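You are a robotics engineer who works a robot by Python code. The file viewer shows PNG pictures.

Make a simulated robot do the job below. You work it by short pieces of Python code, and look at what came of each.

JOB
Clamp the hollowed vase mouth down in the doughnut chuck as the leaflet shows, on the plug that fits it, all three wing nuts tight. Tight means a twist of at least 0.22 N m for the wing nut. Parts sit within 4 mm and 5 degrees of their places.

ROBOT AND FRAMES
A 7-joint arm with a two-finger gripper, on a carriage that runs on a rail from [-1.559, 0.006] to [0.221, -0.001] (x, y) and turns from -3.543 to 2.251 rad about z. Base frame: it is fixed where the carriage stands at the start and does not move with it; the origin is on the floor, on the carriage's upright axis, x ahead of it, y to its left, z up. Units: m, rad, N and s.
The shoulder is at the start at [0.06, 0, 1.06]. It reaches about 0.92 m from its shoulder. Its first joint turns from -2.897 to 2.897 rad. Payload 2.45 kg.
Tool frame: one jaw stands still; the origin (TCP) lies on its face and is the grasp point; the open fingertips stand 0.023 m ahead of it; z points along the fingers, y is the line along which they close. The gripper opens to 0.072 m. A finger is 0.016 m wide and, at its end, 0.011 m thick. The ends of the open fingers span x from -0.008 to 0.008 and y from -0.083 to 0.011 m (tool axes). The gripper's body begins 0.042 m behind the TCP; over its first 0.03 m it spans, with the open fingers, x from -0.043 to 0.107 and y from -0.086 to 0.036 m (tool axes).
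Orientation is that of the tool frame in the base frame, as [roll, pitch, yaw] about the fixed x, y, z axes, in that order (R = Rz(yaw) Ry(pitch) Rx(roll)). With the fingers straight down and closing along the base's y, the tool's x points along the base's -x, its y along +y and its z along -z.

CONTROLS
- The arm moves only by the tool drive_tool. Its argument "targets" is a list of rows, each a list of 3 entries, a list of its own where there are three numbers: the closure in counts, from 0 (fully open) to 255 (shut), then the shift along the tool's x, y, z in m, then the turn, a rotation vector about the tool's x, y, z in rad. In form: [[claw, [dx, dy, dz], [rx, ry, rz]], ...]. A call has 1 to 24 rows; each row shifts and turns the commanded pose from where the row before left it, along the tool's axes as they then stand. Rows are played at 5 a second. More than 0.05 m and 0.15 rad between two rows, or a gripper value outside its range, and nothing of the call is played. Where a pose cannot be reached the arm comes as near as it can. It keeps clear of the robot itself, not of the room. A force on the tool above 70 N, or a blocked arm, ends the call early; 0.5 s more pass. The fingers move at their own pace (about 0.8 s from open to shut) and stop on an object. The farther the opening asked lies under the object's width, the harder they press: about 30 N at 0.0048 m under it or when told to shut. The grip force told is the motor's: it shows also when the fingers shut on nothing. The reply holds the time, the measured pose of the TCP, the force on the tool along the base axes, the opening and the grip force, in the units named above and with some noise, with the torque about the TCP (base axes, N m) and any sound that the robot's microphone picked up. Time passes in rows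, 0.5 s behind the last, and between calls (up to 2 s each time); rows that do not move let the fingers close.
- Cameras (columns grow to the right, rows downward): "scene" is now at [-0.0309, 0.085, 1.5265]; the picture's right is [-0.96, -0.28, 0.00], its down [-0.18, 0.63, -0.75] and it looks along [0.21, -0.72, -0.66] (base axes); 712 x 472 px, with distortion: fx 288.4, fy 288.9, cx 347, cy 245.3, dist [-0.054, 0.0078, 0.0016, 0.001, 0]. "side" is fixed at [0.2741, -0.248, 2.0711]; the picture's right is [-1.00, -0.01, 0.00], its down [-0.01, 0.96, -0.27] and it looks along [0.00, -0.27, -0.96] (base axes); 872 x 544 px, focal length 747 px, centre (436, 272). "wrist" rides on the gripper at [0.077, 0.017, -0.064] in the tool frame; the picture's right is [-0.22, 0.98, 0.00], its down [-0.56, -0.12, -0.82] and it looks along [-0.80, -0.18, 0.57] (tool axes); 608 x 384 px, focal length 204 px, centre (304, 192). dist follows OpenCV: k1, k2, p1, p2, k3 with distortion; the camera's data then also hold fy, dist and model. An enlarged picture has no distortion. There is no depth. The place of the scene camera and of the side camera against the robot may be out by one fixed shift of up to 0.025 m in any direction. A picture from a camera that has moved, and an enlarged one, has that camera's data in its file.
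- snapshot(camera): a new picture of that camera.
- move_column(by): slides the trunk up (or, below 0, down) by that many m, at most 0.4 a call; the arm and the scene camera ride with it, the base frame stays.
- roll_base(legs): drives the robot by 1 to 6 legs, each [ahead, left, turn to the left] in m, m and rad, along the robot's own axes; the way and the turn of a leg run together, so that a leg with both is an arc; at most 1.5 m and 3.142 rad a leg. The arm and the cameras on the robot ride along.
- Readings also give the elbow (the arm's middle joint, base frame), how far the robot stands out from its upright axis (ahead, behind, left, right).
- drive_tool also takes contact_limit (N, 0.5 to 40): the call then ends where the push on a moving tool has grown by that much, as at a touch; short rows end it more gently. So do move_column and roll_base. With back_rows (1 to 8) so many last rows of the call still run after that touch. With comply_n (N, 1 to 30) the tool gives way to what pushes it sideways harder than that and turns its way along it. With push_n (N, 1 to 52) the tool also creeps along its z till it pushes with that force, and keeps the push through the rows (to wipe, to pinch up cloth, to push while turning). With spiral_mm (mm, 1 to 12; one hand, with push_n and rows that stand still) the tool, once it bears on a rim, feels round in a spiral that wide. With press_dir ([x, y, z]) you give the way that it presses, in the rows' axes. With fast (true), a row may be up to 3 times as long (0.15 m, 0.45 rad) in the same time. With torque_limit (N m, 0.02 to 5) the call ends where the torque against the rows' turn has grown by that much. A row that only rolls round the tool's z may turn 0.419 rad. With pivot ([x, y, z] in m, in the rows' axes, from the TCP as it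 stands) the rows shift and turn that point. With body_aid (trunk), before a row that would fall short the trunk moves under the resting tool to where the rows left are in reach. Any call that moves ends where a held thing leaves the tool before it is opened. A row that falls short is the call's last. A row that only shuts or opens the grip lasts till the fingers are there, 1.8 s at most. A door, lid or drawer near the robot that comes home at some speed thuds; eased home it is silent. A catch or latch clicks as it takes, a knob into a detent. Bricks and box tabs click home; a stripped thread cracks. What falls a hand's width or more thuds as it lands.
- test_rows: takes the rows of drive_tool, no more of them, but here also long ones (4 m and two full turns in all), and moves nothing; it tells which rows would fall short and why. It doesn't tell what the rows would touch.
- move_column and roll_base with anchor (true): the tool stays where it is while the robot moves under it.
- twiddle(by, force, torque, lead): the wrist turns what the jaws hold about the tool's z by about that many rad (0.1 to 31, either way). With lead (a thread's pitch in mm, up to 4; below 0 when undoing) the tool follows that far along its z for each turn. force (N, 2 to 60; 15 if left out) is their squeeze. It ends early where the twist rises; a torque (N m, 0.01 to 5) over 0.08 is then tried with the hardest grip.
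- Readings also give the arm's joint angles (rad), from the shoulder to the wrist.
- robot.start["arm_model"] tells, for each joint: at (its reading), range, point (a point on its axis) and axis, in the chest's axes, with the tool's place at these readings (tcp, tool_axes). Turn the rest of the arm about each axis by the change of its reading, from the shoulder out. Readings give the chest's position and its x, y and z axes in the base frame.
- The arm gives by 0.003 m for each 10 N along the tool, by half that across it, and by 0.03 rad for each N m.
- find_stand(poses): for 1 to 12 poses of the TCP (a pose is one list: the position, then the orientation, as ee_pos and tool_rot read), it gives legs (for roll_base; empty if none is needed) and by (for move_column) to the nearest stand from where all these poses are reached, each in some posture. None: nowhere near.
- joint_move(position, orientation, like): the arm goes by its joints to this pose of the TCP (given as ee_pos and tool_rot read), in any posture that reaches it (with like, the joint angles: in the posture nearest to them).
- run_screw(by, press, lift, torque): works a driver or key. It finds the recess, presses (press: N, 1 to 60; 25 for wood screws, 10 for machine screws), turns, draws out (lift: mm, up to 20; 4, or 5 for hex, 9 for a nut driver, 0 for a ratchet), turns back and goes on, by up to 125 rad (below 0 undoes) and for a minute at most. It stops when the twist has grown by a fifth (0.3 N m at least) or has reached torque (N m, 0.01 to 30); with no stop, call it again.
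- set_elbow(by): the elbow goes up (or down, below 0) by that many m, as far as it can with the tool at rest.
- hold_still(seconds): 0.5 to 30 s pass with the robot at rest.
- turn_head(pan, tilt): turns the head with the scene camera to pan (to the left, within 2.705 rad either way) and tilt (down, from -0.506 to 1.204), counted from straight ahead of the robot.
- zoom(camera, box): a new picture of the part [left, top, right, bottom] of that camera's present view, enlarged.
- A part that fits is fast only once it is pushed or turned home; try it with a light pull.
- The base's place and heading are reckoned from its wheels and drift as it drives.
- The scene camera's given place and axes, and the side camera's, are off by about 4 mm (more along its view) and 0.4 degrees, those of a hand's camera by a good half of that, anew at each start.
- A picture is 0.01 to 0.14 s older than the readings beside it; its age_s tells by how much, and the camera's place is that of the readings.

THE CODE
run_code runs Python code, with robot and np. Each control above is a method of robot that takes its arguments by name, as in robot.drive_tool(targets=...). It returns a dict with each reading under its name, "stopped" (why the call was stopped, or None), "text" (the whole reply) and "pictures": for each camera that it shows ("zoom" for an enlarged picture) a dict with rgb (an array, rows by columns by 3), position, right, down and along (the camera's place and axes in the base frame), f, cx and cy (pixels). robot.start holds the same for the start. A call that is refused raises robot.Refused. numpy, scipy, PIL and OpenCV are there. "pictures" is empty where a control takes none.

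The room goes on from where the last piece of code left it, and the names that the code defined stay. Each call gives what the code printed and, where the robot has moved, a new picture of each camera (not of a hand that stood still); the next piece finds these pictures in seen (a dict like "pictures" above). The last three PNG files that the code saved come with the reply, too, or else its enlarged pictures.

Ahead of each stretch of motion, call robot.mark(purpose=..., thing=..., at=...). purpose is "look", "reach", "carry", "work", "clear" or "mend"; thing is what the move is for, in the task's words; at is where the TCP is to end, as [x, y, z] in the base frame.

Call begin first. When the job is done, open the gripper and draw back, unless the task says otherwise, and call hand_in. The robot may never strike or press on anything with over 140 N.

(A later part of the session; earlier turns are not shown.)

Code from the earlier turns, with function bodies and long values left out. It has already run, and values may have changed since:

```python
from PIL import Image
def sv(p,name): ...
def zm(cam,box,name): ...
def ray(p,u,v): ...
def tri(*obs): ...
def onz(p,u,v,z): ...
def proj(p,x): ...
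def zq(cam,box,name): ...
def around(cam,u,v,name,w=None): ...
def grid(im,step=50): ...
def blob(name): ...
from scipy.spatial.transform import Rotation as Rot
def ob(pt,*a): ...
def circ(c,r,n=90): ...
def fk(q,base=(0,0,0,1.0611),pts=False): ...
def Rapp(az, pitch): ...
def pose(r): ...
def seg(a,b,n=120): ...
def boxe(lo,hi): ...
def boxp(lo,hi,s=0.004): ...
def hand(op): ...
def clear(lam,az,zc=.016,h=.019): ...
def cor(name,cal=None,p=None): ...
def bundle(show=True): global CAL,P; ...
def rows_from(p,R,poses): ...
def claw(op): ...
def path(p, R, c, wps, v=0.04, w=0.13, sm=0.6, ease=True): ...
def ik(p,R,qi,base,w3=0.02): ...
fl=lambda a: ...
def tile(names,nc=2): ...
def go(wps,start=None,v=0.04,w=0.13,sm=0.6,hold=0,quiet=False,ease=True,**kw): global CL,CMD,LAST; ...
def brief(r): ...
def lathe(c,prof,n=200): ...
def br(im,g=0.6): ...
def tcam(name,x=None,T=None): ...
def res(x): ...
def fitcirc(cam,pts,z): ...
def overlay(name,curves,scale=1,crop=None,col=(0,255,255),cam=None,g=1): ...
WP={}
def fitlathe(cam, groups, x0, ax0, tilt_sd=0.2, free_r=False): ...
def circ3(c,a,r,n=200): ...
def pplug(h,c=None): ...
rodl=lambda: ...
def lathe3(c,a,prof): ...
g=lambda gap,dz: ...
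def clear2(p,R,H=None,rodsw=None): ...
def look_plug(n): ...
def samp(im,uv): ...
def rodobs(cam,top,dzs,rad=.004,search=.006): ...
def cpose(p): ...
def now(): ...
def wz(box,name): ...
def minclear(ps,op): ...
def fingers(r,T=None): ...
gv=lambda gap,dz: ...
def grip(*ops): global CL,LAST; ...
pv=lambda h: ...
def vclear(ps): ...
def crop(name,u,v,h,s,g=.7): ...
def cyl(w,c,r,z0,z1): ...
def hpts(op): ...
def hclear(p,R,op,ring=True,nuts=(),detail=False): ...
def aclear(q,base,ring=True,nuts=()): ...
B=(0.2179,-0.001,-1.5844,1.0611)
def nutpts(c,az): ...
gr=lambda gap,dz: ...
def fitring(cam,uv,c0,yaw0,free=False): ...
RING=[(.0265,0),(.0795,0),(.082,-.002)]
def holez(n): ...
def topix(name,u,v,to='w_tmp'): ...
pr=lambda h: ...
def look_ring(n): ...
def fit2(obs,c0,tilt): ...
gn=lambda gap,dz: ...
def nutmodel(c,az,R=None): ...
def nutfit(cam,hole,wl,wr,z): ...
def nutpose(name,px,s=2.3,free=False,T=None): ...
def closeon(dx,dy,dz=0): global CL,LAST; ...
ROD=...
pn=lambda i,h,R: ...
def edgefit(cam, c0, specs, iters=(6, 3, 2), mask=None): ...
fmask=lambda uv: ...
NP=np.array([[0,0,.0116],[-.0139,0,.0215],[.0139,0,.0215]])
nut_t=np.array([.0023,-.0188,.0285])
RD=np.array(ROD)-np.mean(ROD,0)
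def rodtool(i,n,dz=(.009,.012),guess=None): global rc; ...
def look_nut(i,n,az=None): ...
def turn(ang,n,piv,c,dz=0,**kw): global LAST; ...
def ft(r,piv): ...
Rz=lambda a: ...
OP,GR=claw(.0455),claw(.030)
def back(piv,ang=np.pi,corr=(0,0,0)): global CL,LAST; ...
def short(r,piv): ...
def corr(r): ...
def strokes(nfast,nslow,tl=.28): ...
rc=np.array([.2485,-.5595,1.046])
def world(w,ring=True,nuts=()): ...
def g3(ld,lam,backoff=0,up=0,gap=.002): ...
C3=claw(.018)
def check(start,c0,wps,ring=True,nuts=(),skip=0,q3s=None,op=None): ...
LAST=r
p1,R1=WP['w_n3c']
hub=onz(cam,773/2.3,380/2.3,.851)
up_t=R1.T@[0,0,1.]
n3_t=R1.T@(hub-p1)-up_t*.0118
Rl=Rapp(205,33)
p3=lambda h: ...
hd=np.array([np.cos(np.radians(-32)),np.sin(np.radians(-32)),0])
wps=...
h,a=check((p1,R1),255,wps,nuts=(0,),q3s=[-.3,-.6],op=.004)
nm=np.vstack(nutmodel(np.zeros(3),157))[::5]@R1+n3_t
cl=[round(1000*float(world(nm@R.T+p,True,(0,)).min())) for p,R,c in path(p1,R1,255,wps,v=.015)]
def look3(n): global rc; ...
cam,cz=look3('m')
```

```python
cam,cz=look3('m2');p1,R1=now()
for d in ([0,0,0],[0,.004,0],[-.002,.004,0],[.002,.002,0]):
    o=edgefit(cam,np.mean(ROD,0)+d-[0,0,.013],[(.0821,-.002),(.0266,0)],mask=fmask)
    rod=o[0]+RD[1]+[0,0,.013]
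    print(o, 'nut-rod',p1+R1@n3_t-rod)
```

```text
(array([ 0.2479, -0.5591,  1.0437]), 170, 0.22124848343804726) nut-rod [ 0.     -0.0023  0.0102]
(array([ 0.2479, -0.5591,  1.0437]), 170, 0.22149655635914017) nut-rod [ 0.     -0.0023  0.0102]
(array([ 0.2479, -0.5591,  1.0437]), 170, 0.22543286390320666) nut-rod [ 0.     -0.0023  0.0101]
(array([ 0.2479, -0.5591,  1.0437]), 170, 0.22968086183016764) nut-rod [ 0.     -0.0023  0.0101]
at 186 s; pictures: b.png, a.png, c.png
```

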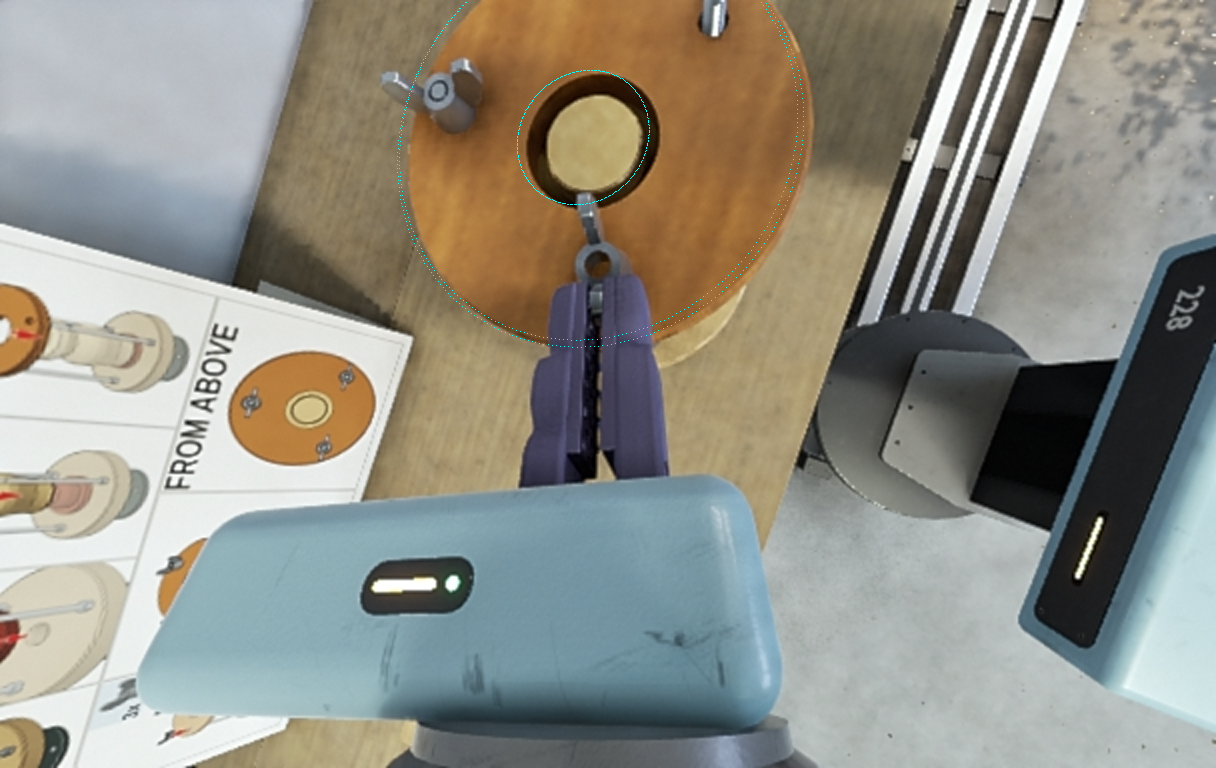

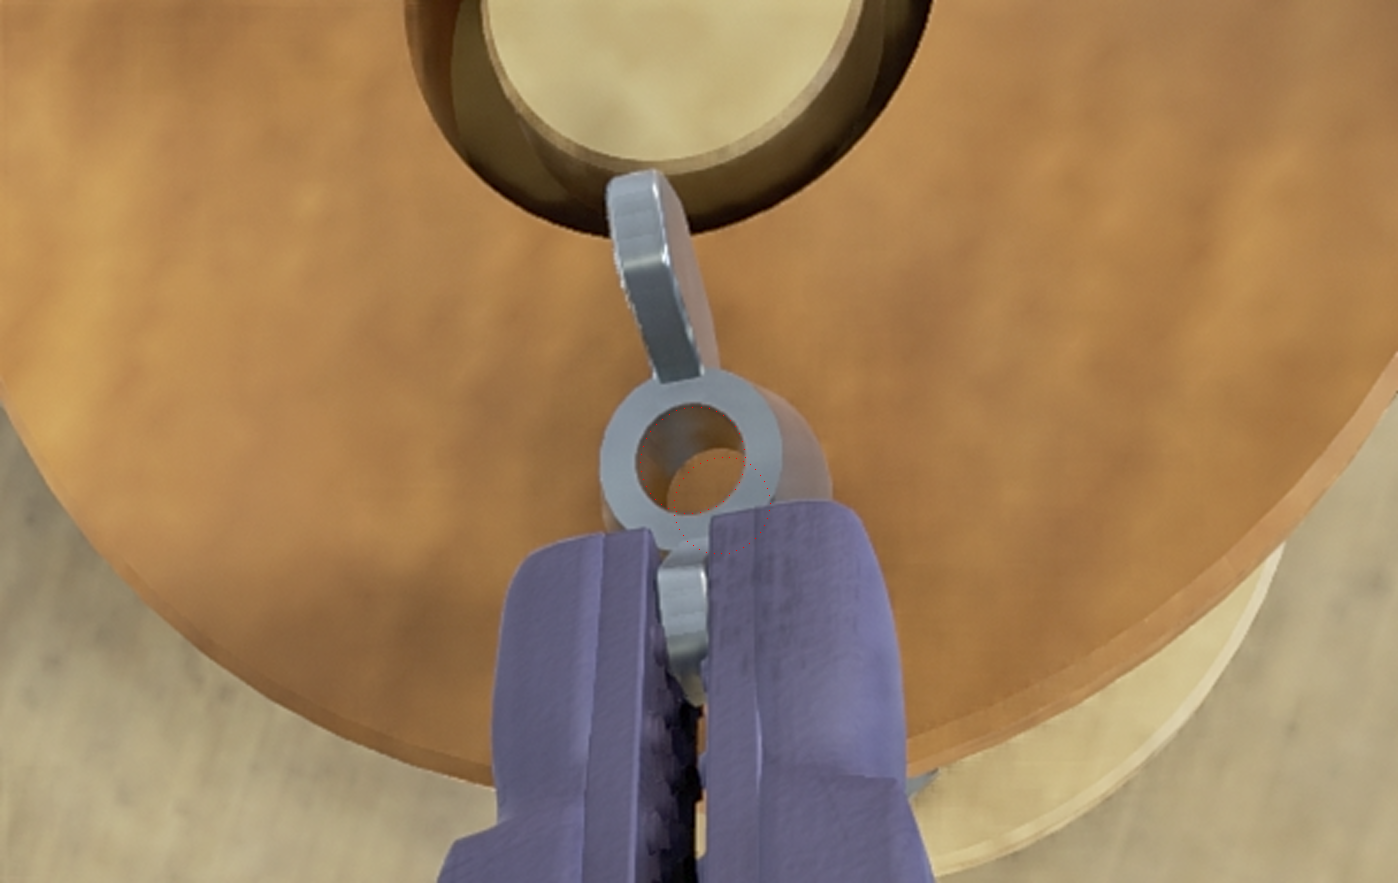

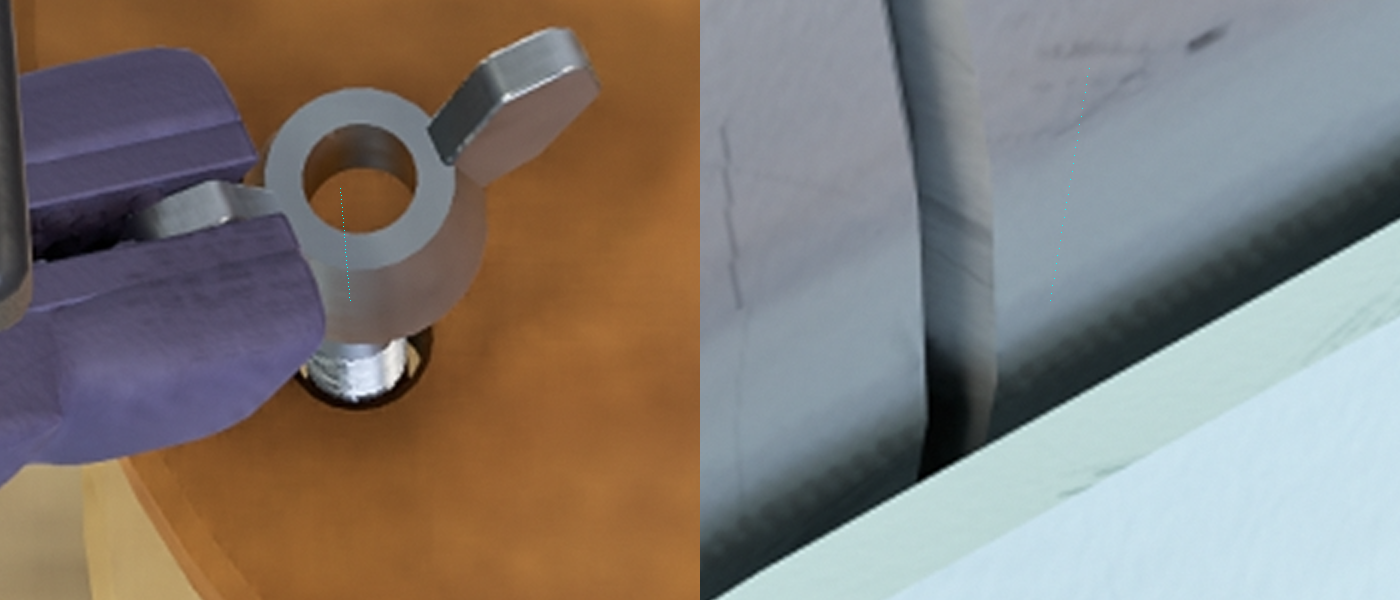

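```python
p1,R1=now()
tgt=p1+[.0008,.0024,-.008]
robot.mark(purpose='carry',thing='wing nut onto the left rod',at=fl(tgt-[0,0,.009]))
r=go([(p1+[.0006,.0018,-.004],R1,255),(tgt,R1,255)],start=(p1,R1),v=.004,contact_limit=3)
cam,cz=look3('m3');p1,R1=now()
o=edgefit(cam,[0.2479,-0.5591,1.0437],[(.0821,-.002),(.0266,0)],mask=fmask);rod=o[0]+RD[1]+[0,0,.013]
print(o,'nut-rod',p1+R1@n3_t-rod)
```

```text
4 rows; t: 187.5; ee_pos: [0.3292, -0.5145, 1.085]; tool_rot: [3.137, -0.989, -2.699]; wrist_force: [-0.4, -0.3, -0.4]; wrist_torque: [-0.02, -0.03, 0.02]; opening: 0.0038; gripper_force: 27.5; joint angles: [-0.929, 0.522, -0.461, 1.944, -1.264, 1.229, -1.23]; joints allow a turn about the tool's z of: [6.283, -1.745]; stops so far: 1, the hardest at 76 N 
 err [0.0005 0.0003 0.0019] [-0.001  -0.0004  0.0002]
(array([ 0.2487, -0.5577,  1.0441]), 166, 0.2708521453017104) nut-rod [0.0005 0.0002 0.003 ]
at 188 s; pictures: scene, wrist, side, b.png, a.png, c.png
```

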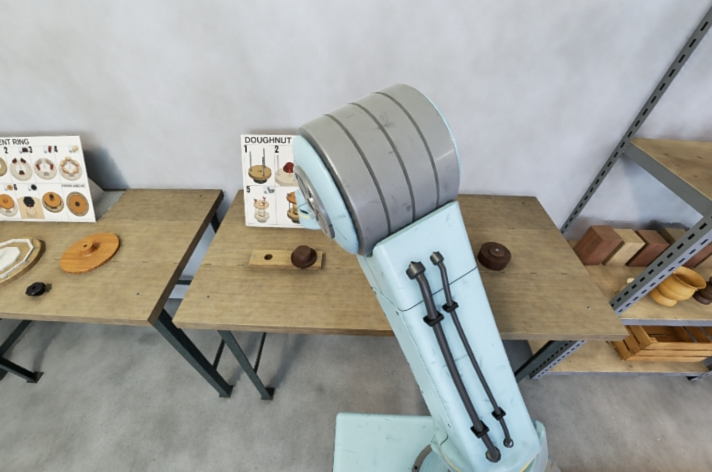

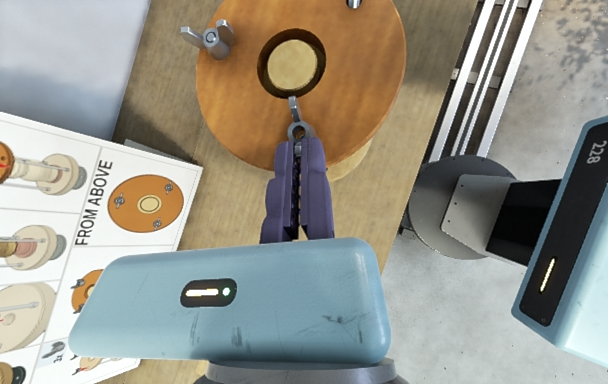

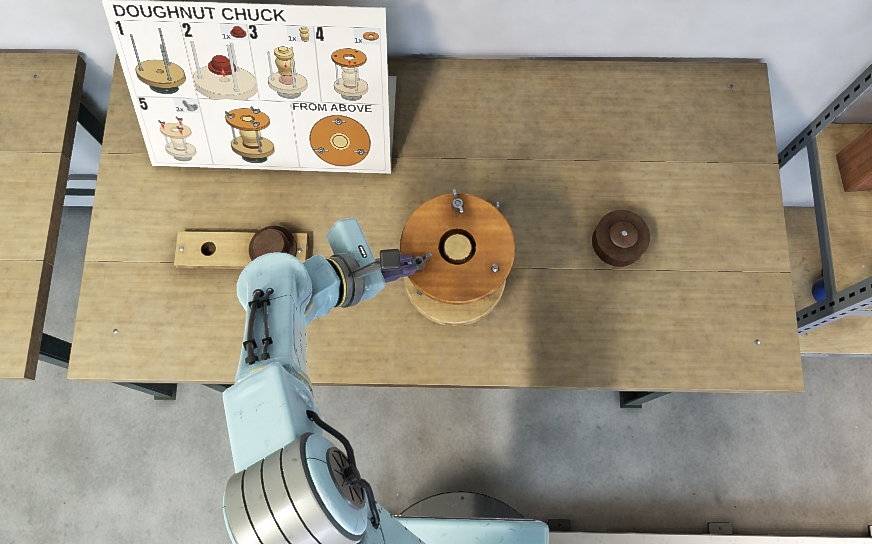

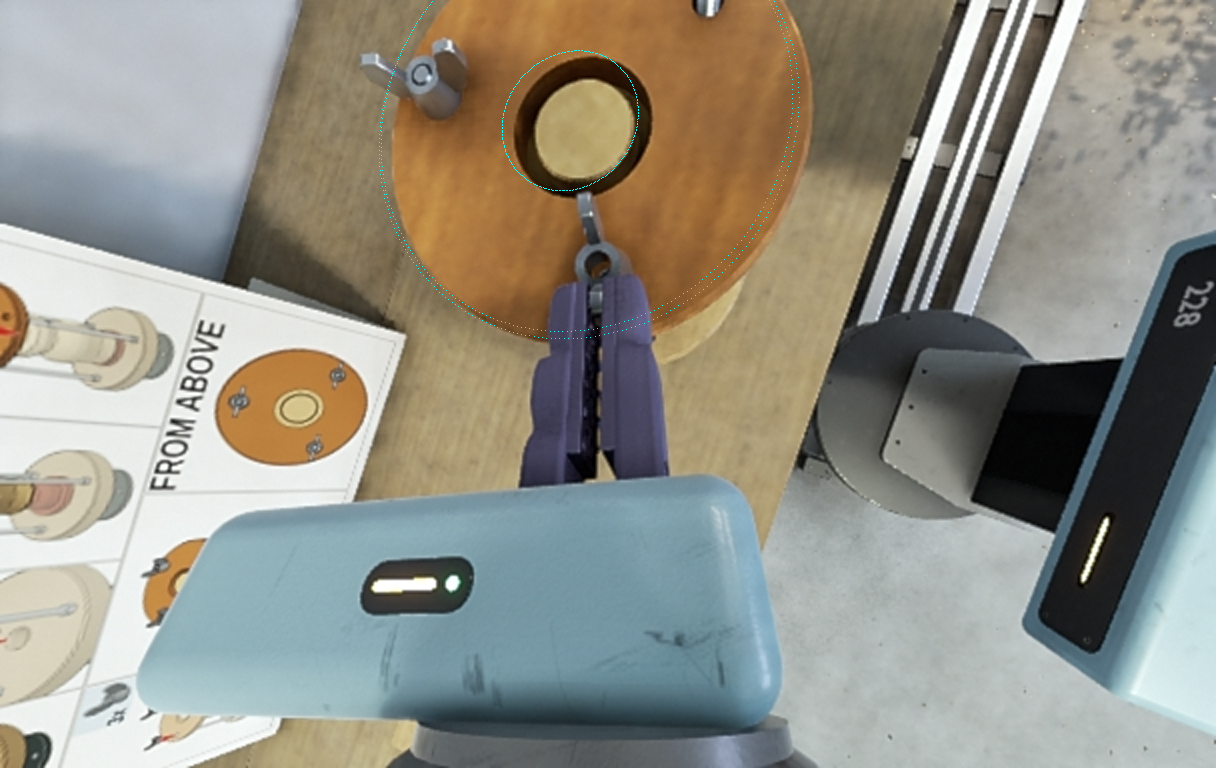

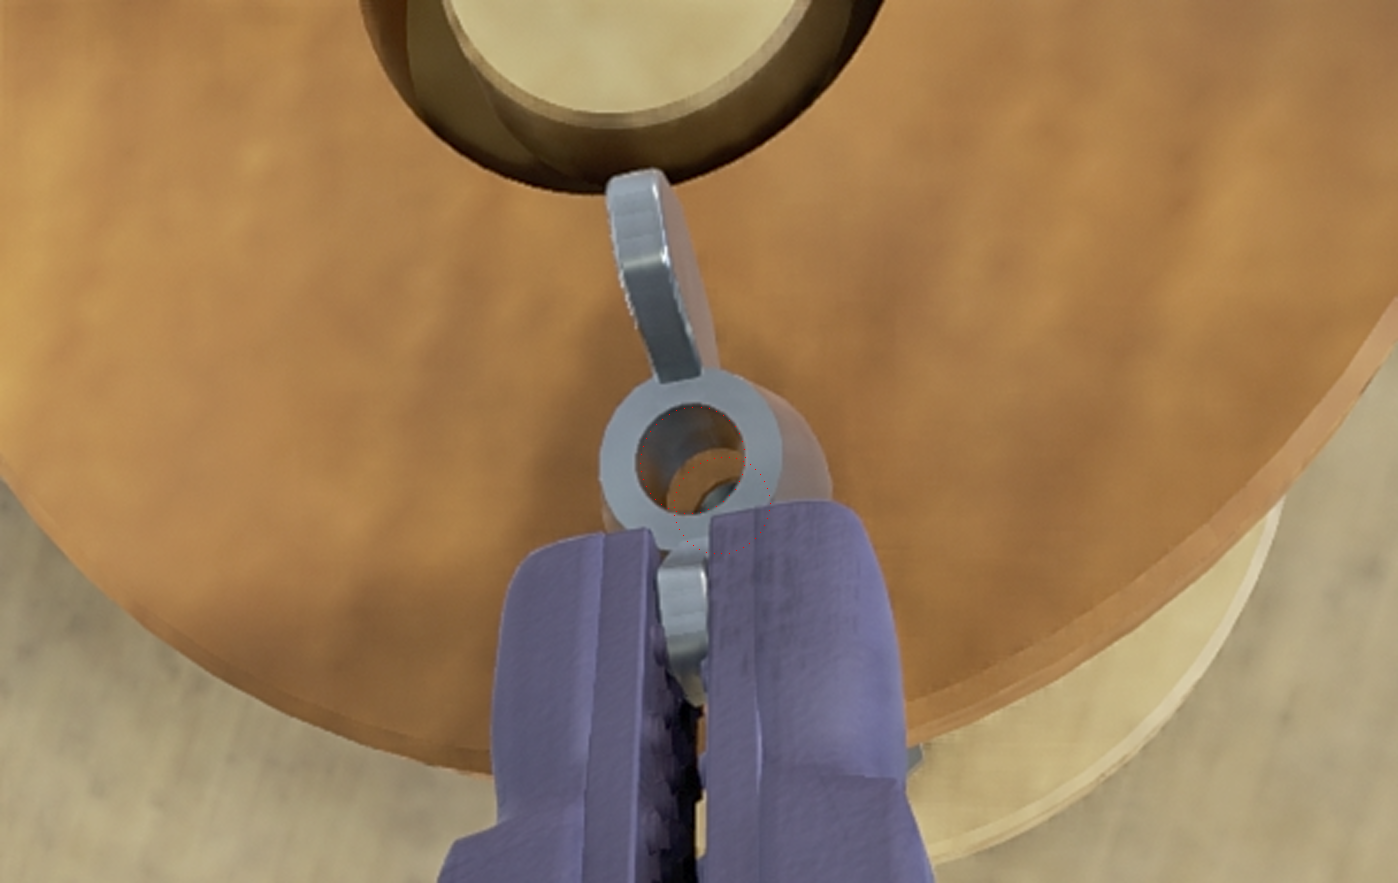

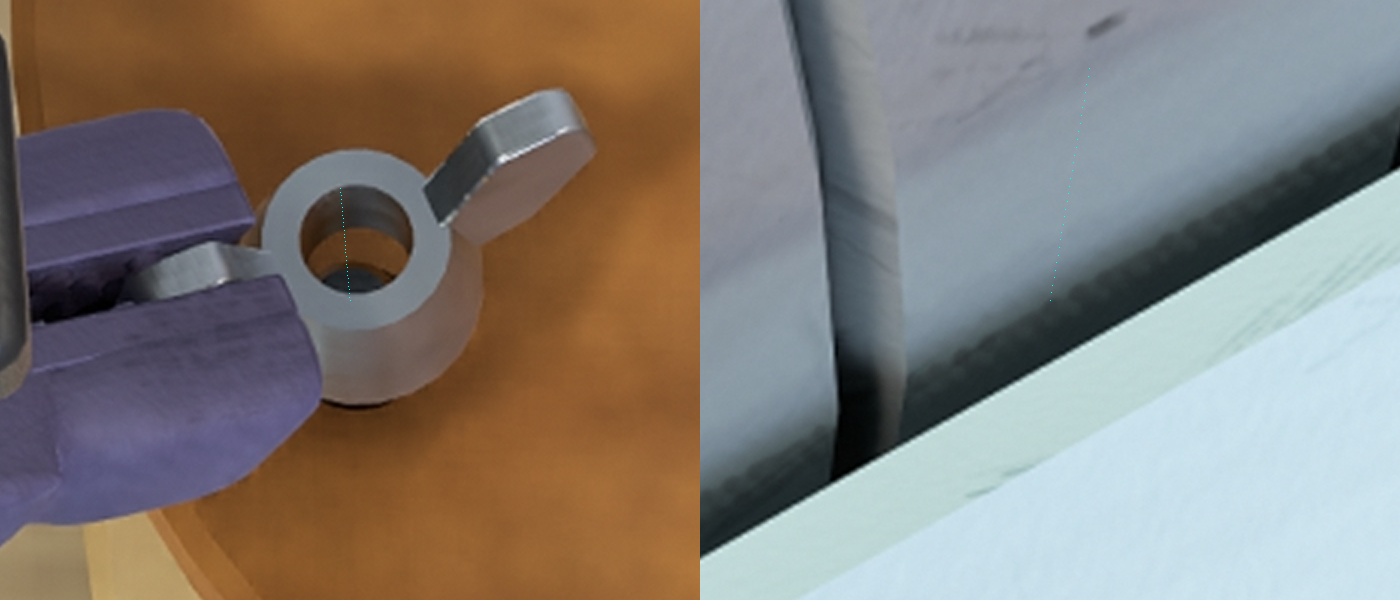

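```python
p1,R1=now()
r=go([(p1+[.0005,.001,-.001],R1,255),(p1+[.0005,.001,-.004],R1,255),(p1+[.0005,.001,-.0105],R1,255)],start=(p1,R1),v=.0016,sm=.2,contact_limit=2.5)
cam,cz=look3('m4');p1,R1=now()
o=edgefit(cam,[0.2487,-0.5577,1.0441],[(.0821,-.002),(.0266,0)],mask=fmask);rod=o[0]+RD[1]+[0,0,.013]
print(o,'nut-rod',p1+R1@n3_t-rod)
```

```text
8 rows; t: 189.6; ee_pos: [0.3289, -0.5143, 1.0774]; tool_rot: [3.138, -0.99, -2.702]; wrist_force: [0.2, -0.5, -0.4]; wrist_torque: [-0.04, 0.01, -0.07]; opening: 0.0038; gripper_force: 27.2; joint angles: [-0.929, 0.536, -0.457, 1.953, -1.264, 1.216, -1.203]; joints allow a turn about the tool's z of: [6.283, -1.745]; stops so far: 1, the hardest at 76 N; stopped in row 8: the force on the tool changed by as much as was asked; the commanded pose now lies on the row's line, as far along as the tool got 
 err [-0.0008 -0.002   0.0035] [-0.002   0.0015 -0.0008]
(array([ 0.2477, -0.5597,  1.0438]), 161, 0.2653743209215043) nut-rod [ 0.0011  0.0016 -0.0053]
at 190 s; pictures: scene, wrist, side, b.png, a.png, c.png
```

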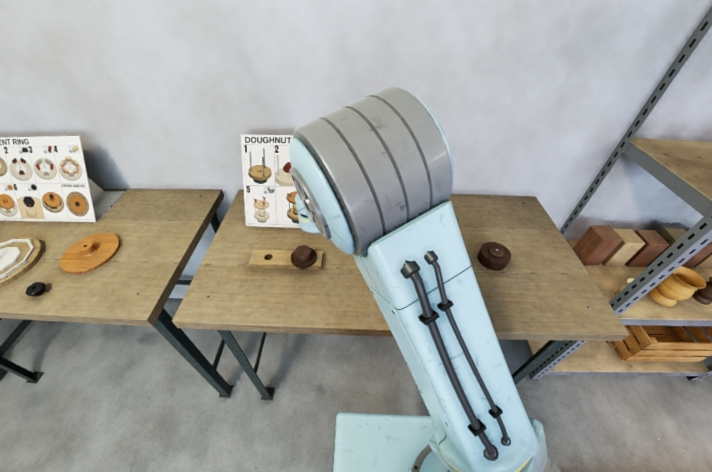

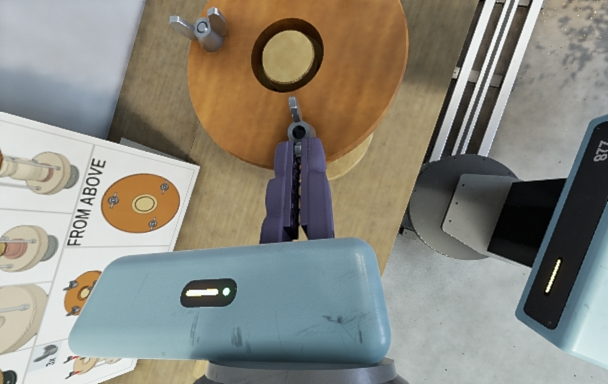

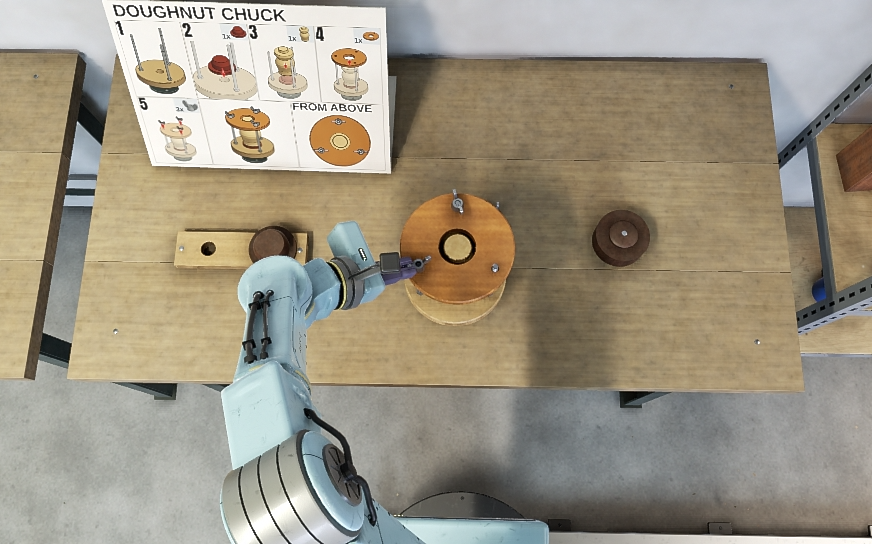

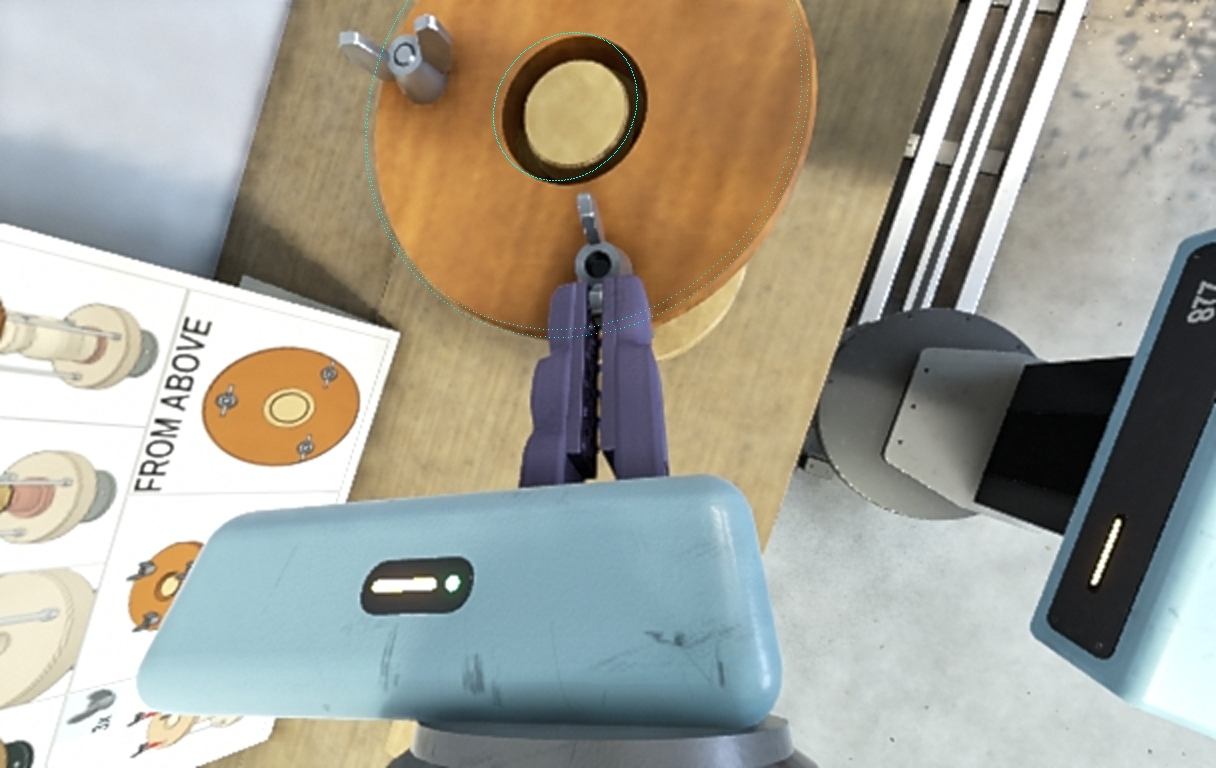

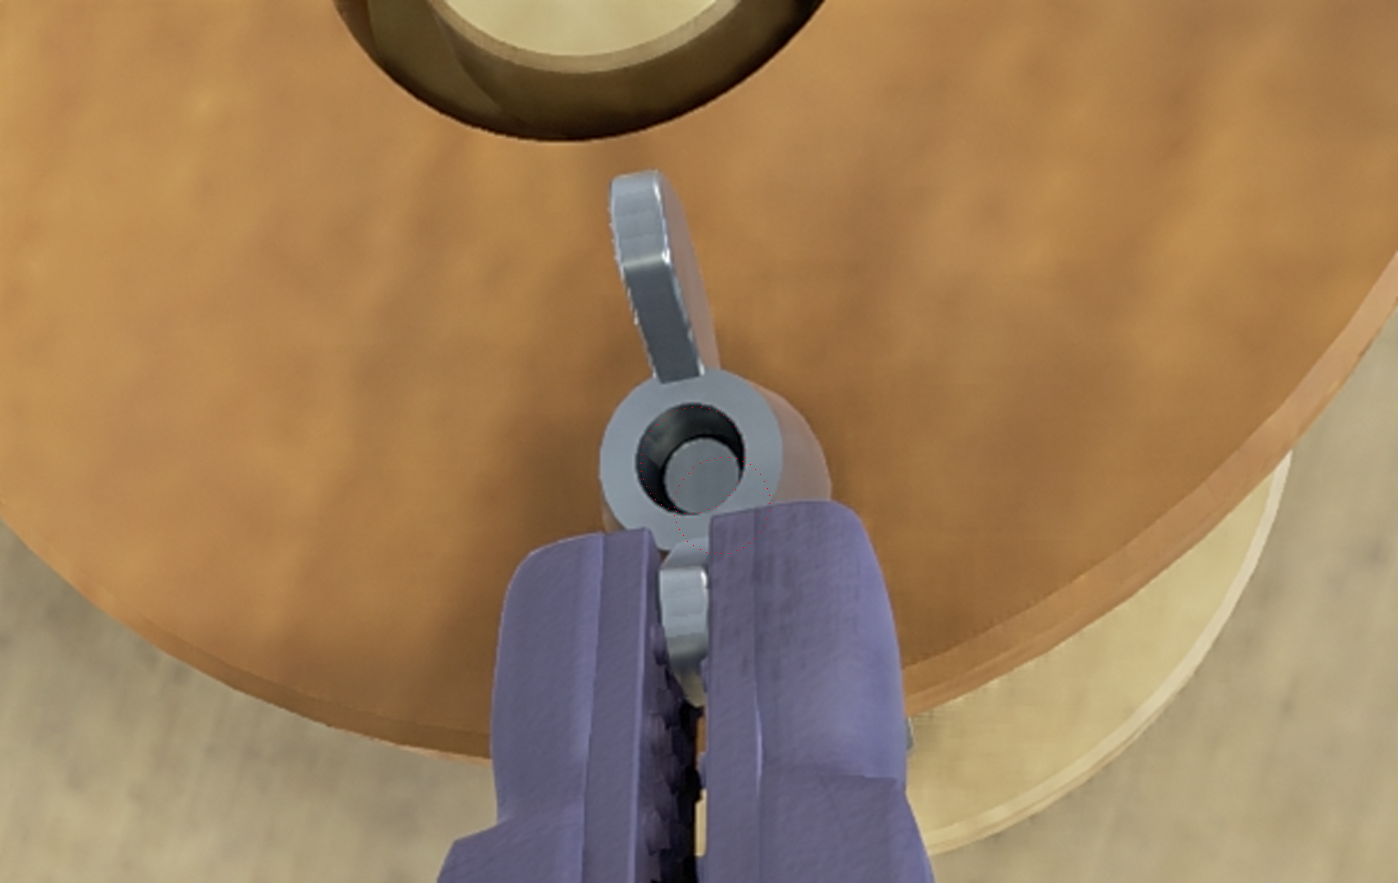

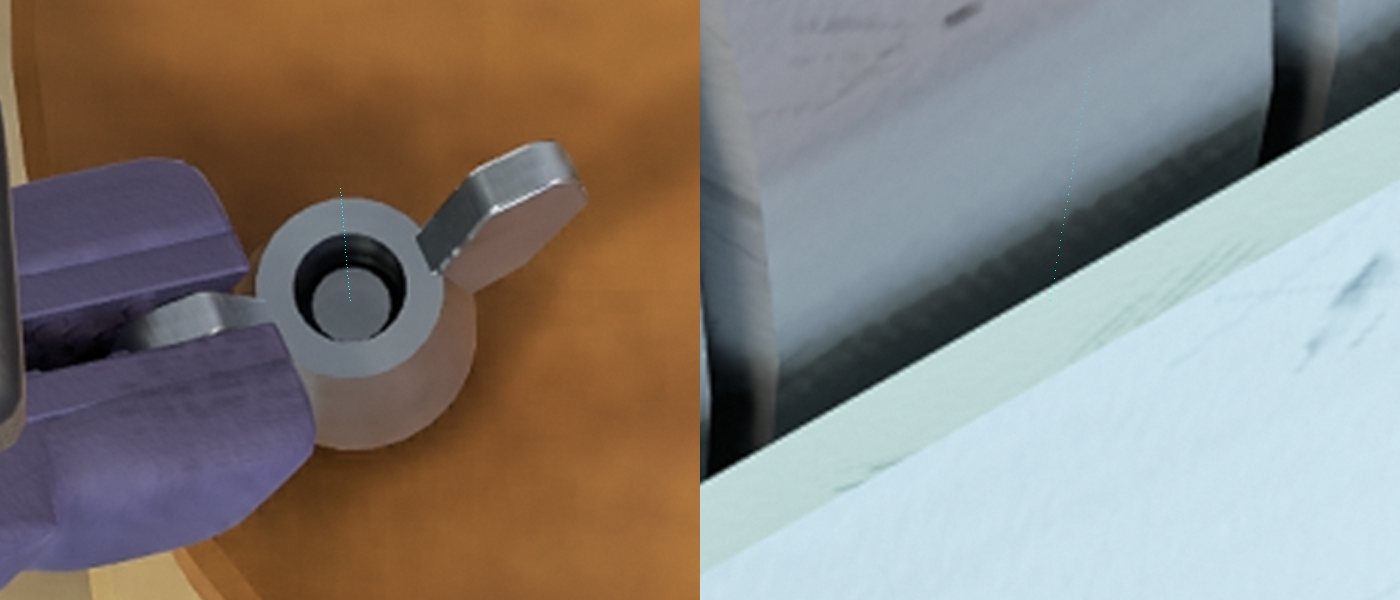

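```python
p1,R1=now()
Ru=Rapp(115,90)
q=np.array(LAST['joint angles'])
for az in (205,188,150,115,80,40,8,-30,-65):
    R=Rapp(az,90);q,e=ik(pn(1,-.007,R),R,q,B,w3=.2);print(az,np.round(q,2),e)
```

```text
205 [-0.54  0.39 -0.46  1.86 -0.09  1.1  -2.33] 1.5898306500208159e-06
188 [-0.55  0.39 -0.46  1.86 -0.09  1.1  -2.02] 2.6289288519058154e-07
150 [-0.57  0.41 -0.46  1.84 -0.08  1.11 -1.34] 5.648143284356509e-07
115 [-0.57  0.43 -0.46  1.8  -0.08  1.13 -0.73] 4.89550295633134e-07
80 [-0.56  0.45 -0.46  1.76 -0.08  1.15 -0.14] 4.6578340469580415e-07
40 [-0.54  0.47 -0.46  1.73 -0.08  1.17  0.53] 5.202059667998876e-07
8 [-0.51  0.48 -0.46  1.73 -0.08  1.17  1.07] 4.2285293427121223e-07
-30 [-0.5   0.46 -0.46  1.75 -0.08  1.16  1.71] 5.254995698485963e-07
-65 [-0.49  0.44 -0.46  1.78 -0.08  1.14  2.32] 5.131480321759035e-07
at 190 s; pictures: none, as the robot has not moved
```

```python
p1,R1=now()
nutL=p1+R1@n3_t;print('nut base',nutL)
out=np.array([np.cos(np.radians(25)),np.sin(np.radians(25)),0])
yy=R1[:,1]
hov=nutL+[0,0,.020]-Ru@(nut_t+[0,-.004,0])
wps=[(p1+yy*.002,R1,C3),(p1+yy*.003+out*.004+[0,0,.028],R1,claw(.025)),((p1+hov)/2+[0,0,.03],Rapp(165,65),OP),(hov+[0,0,.006],Rapp(122,88),OP),(hov,Ru,OP)]
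h,a=check((p1,R1),C3,wps,nuts=(0,));h2,a2=check((wps[1][0],R1),C3,wps[2:],nuts=(0,1))
print(h,a,h2,a2,hov)
```

```text
nut base [ 0.3028 -0.5275  1.0515]
  q3 -0.457 arm 104.0 q [-0.59  0.39 -0.46  1.79 -0.12  1.18 -0.72]
hand [13.9, 18.8] 13.9
  q3 -0.457 arm 107.7 q [-0.59  0.39 -0.46  1.79 -0.12  1.18 -0.72]
hand [18.8, 19.2] 11.0
13.9 104.0 11.0 107.7 [ 0.3244 -0.5199  1.1   ]
at 190 s; pictures: scene, wrist, side
```

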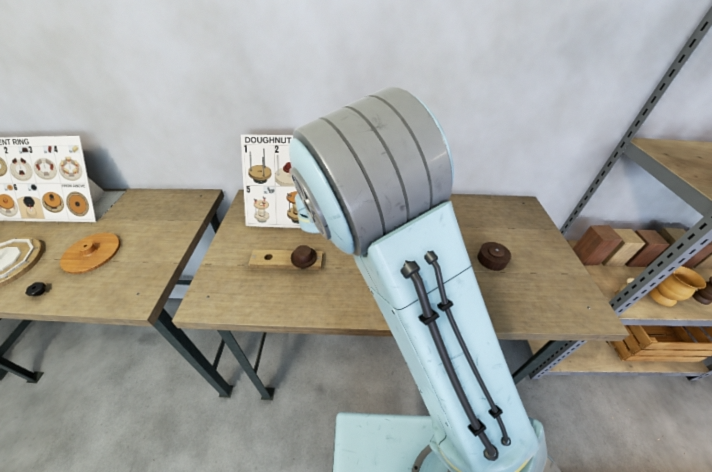

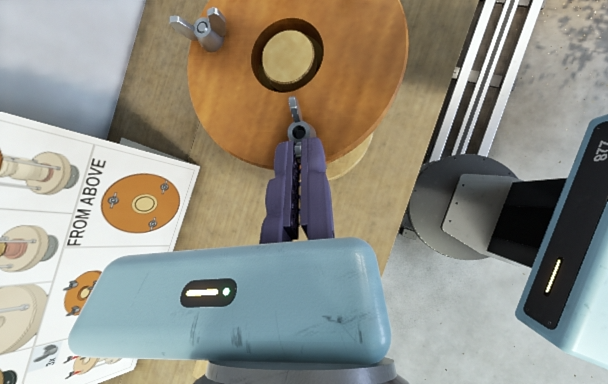

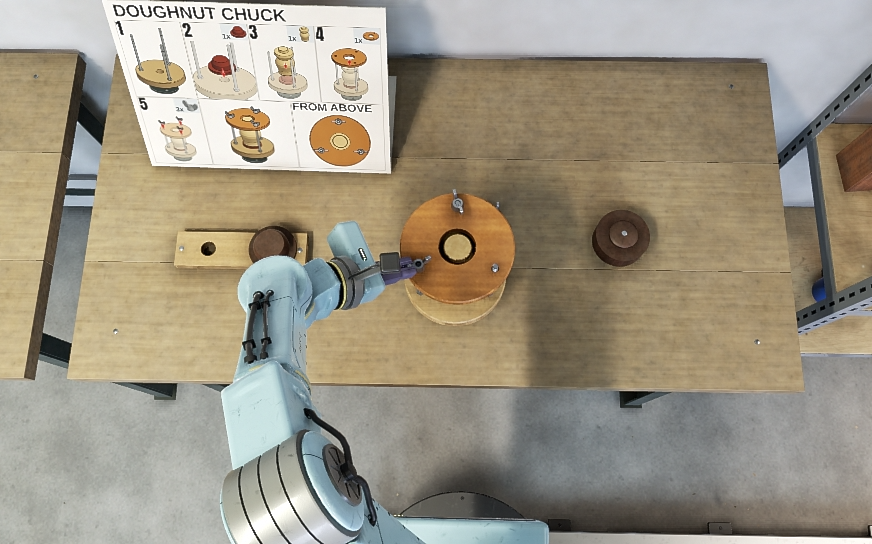

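```python
hov=nutL+[0,-.001,.023]-Ru@(nut_t+[0,-.004,0])
wps=[(p1+yy*.002+[0,0,.001],R1,C3),(p1+yy*.003+out*.004+[0,0,.028],R1,claw(.025)),((p1+hov)/2+[0,0,.028],Rapp(165,65),OP),(hov+[0,0,.006],Rapp(122,88),OP),(hov,Ru,OP)]
h2,a2=check((wps[1][0],R1),C3,wps[2:],nuts=(0,1));assert h2>12
robot.mark(purpose='clear',thing='wing nut on the left rod',at=fl(wps[1][0]))
grip(.018)
robot.mark(purpose='reach',thing='wing nut on the left rod',at=fl(hov-[0,0,.023]))
r=go(wps,start=(p1,R1),v=.012,w=.135,sm=.4)
def look_up(n):
    cz=wz([205,85,345,205],'w_z'+n);p1,R1=WP['w_z'+n]
    Image.fromarray(cz['rgb']).resize((int(cz['rgb'].shape[1]*2.3),int(cz['rgb'].shape[0]*2.3)),Image.LANCZOS).save('a.png');return cz
cz=look_up('u1');rod=rodtool(1,'u1',guess=np.array([.248,-.56,1.045]))
```

```text
q3 -0.457 arm 109.9 q [-0.59  0.39 -0.46  1.78 -0.13  1.19 -0.72]
hand [18.8, 19.1] 14.0
t: 190.1; ee_pos: [0.3283, -0.5143, 1.0766]; tool_rot: [3.136, -0.99, -2.702]; wrist_force: [-0.4, 1.8, -0.3]; mean force: [-0.25, 1.99, -0.01]; wrist_torque: [0.02, -0.03, -0.06]; opening: 0.0181; gripper_force: 0.1; joint angles: [-0.927, 0.536, -0.457, 1.953, -1.264, 1.216, -1.204]; joints allow a turn about the tool's z of: [6.283, -1.745]; stops so far: 1, the hardest at 76 N
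18 rows; t: 194.2; ee_pos: [0.3241, -0.5222, 1.1023]; tool_rot: [-3.134, -0.004, 2.007]; wrist_force: [-0.2, -0.1, 0.2]; wrist_torque: [0.04, 0.0, -0.02]; opening: 0.0453; gripper_force: 0.0; joint angles: [-0.616, 0.4, -0.492, 1.778, -0.117, 1.192, -0.731]; joints allow a turn about the tool's z of: [5.585, -2.618]; stops so far: 1, the hardest at 76 N 
 err [-0.0003 -0.0013 -0.0007] [ 0.0004  0.0086 -0.0001]
tcp [ 0.3236 -0.5239  1.1038] ring [ 0.2476 -0.5621  1.0457] 122 0.25 rod in tool [ 0.0024 -0.0228  0.0453]
at 194 s; pictures: scene, wrist, side, a.png
```

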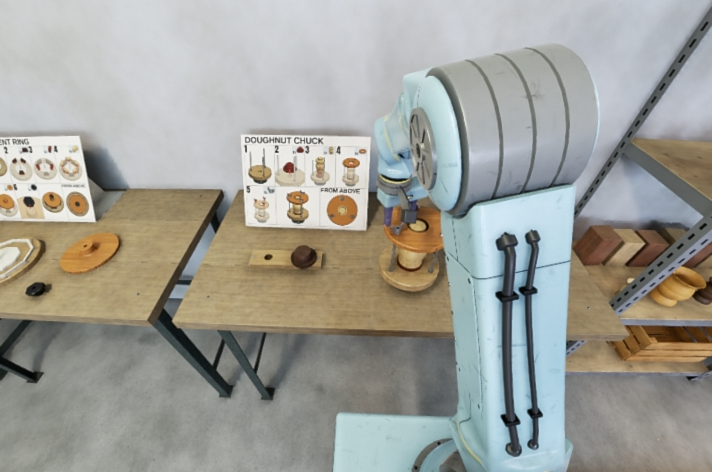

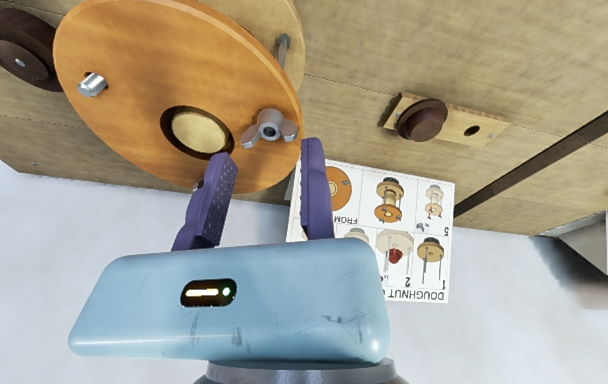

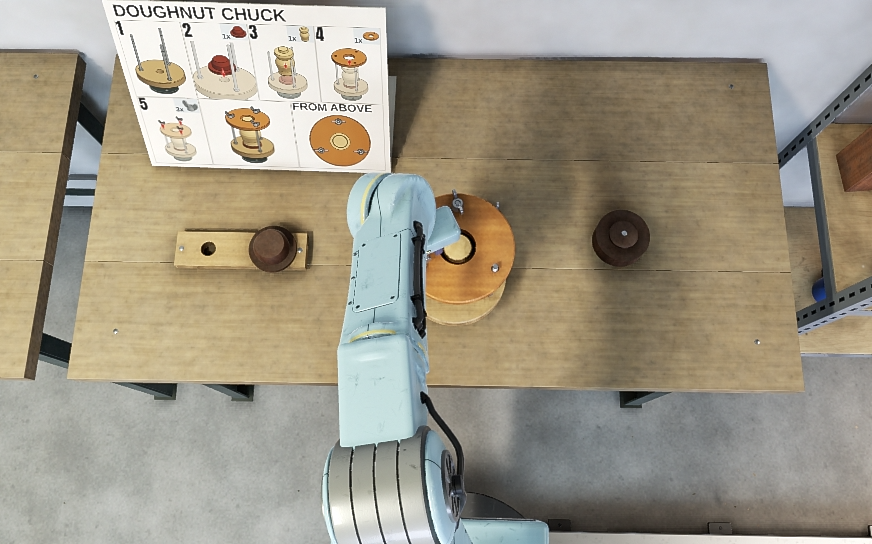

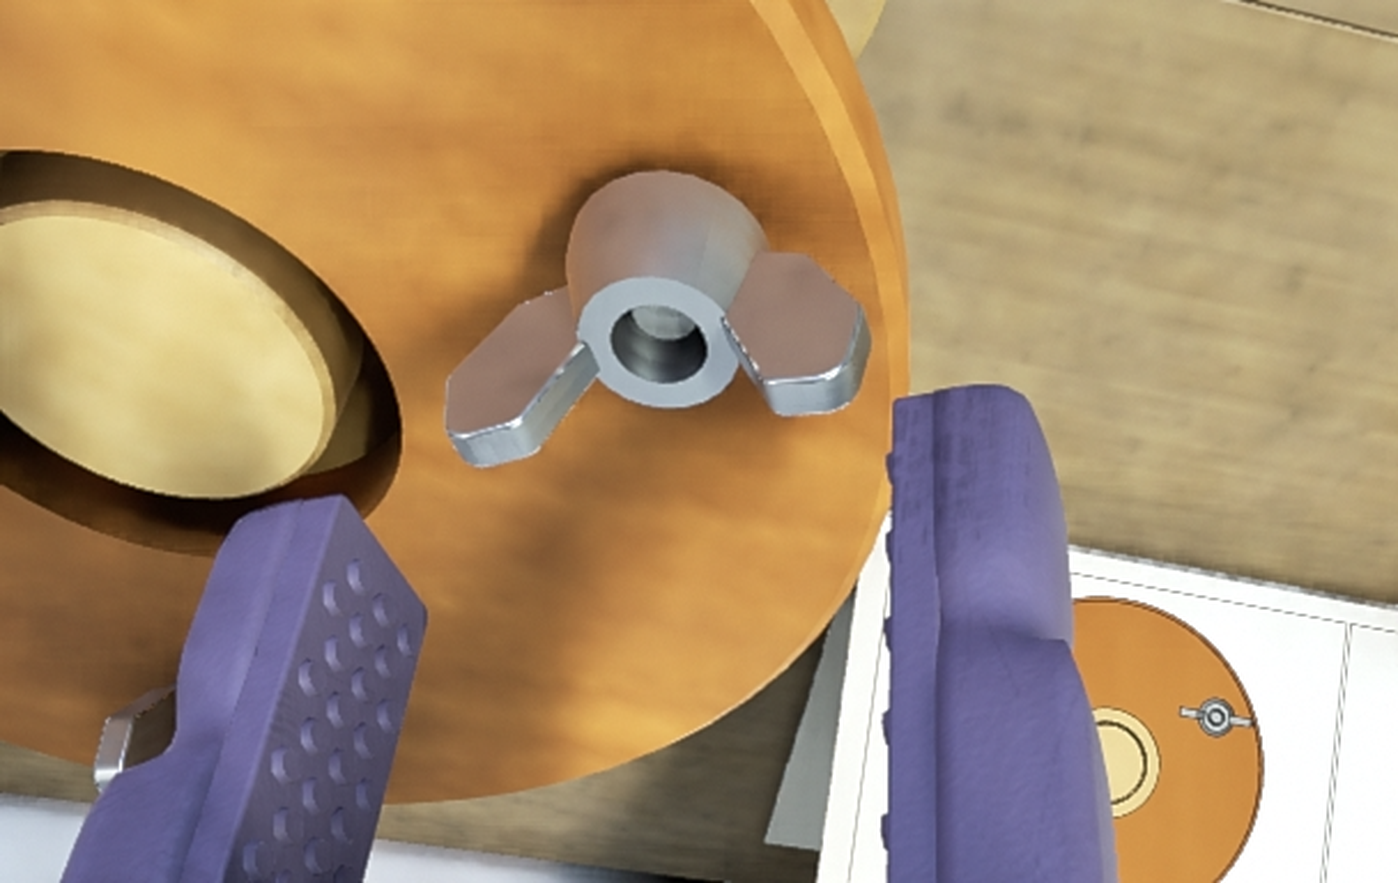

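```python
print(NP)
o=nutpose('w_zu1',[(659,343),(495,443),(807,395)]);print(o)
Image.fromarray(overlay('w_zu1',nutmodel(o[0],o[1]),2.3,cam=tcam('w_zu1'),col=(255,0,0))).save('a.png')
p1,R1=now();print(Rot.from_matrix(R1@Ru.T).as_rotvec())
```

```text
[[ 0.      0.      0.0116]
 [-0.0139  0.      0.0215]
 [ 0.0139  0.      0.0215]]
(array([ 0.3019, -0.5296,  1.0524]), 23.911674638417924, array([ 0.0038, -0.0216,  0.0516]), array([ 0.4693,  0.2403, -0.265 , -0.078 , -0.1855, -0.1505]))
[-0.002   0.0094 -0.0004]
at 194 s; pictures: a.png
```

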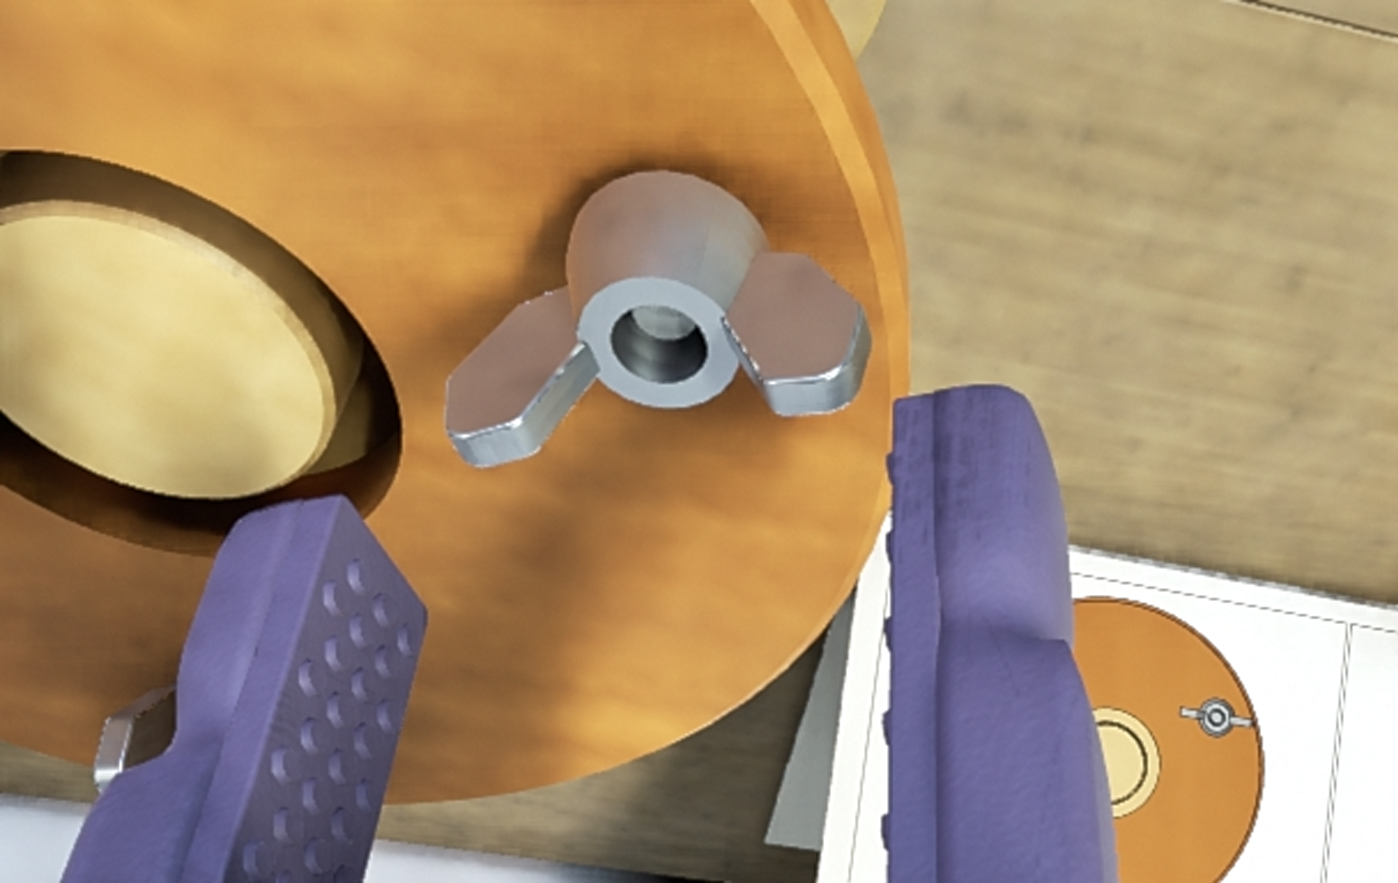

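```python
Ru=Rapp(114,90);nutL=o[0]+R1@[-.0005,-.0004,0]
tg=nutL-Ru@(nut_t+[0,-.002,0])
r=go([(tg,Ru,OP)],start=(p1,R1),v=.008,contact_limit=4)
cz=look_up('u2');rod=rodtool(1,'u2')
```

```text
4 rows; t: 195.5; ee_pos: [0.3221, -0.523, 1.0815]; tool_rot: [3.139, 0.001, 1.993]; wrist_force: [0.0, -0.1, -0.7]; wrist_torque: [-0.02, 0.03, -0.01]; opening: 0.0453; gripper_force: 0.2; joint angles: [-0.6, 0.426, -0.482, 1.815, -0.066, 1.122, -0.721]; joints allow a turn about the tool's z of: [5.585, -3.142]; stops so far: 1, the hardest at 76 N 
 err [0.0004 0.0009 0.0006] [ 0.0001 -0.0028  0.0033]
tcp [ 0.3214 -0.5237  1.0817] ring [ 0.2467 -0.5625  1.0455] 110 0.2 rod in tool [ 0.0011 -0.0223  0.0233]
at 196 s; pictures: scene, wrist, side, a.png
```

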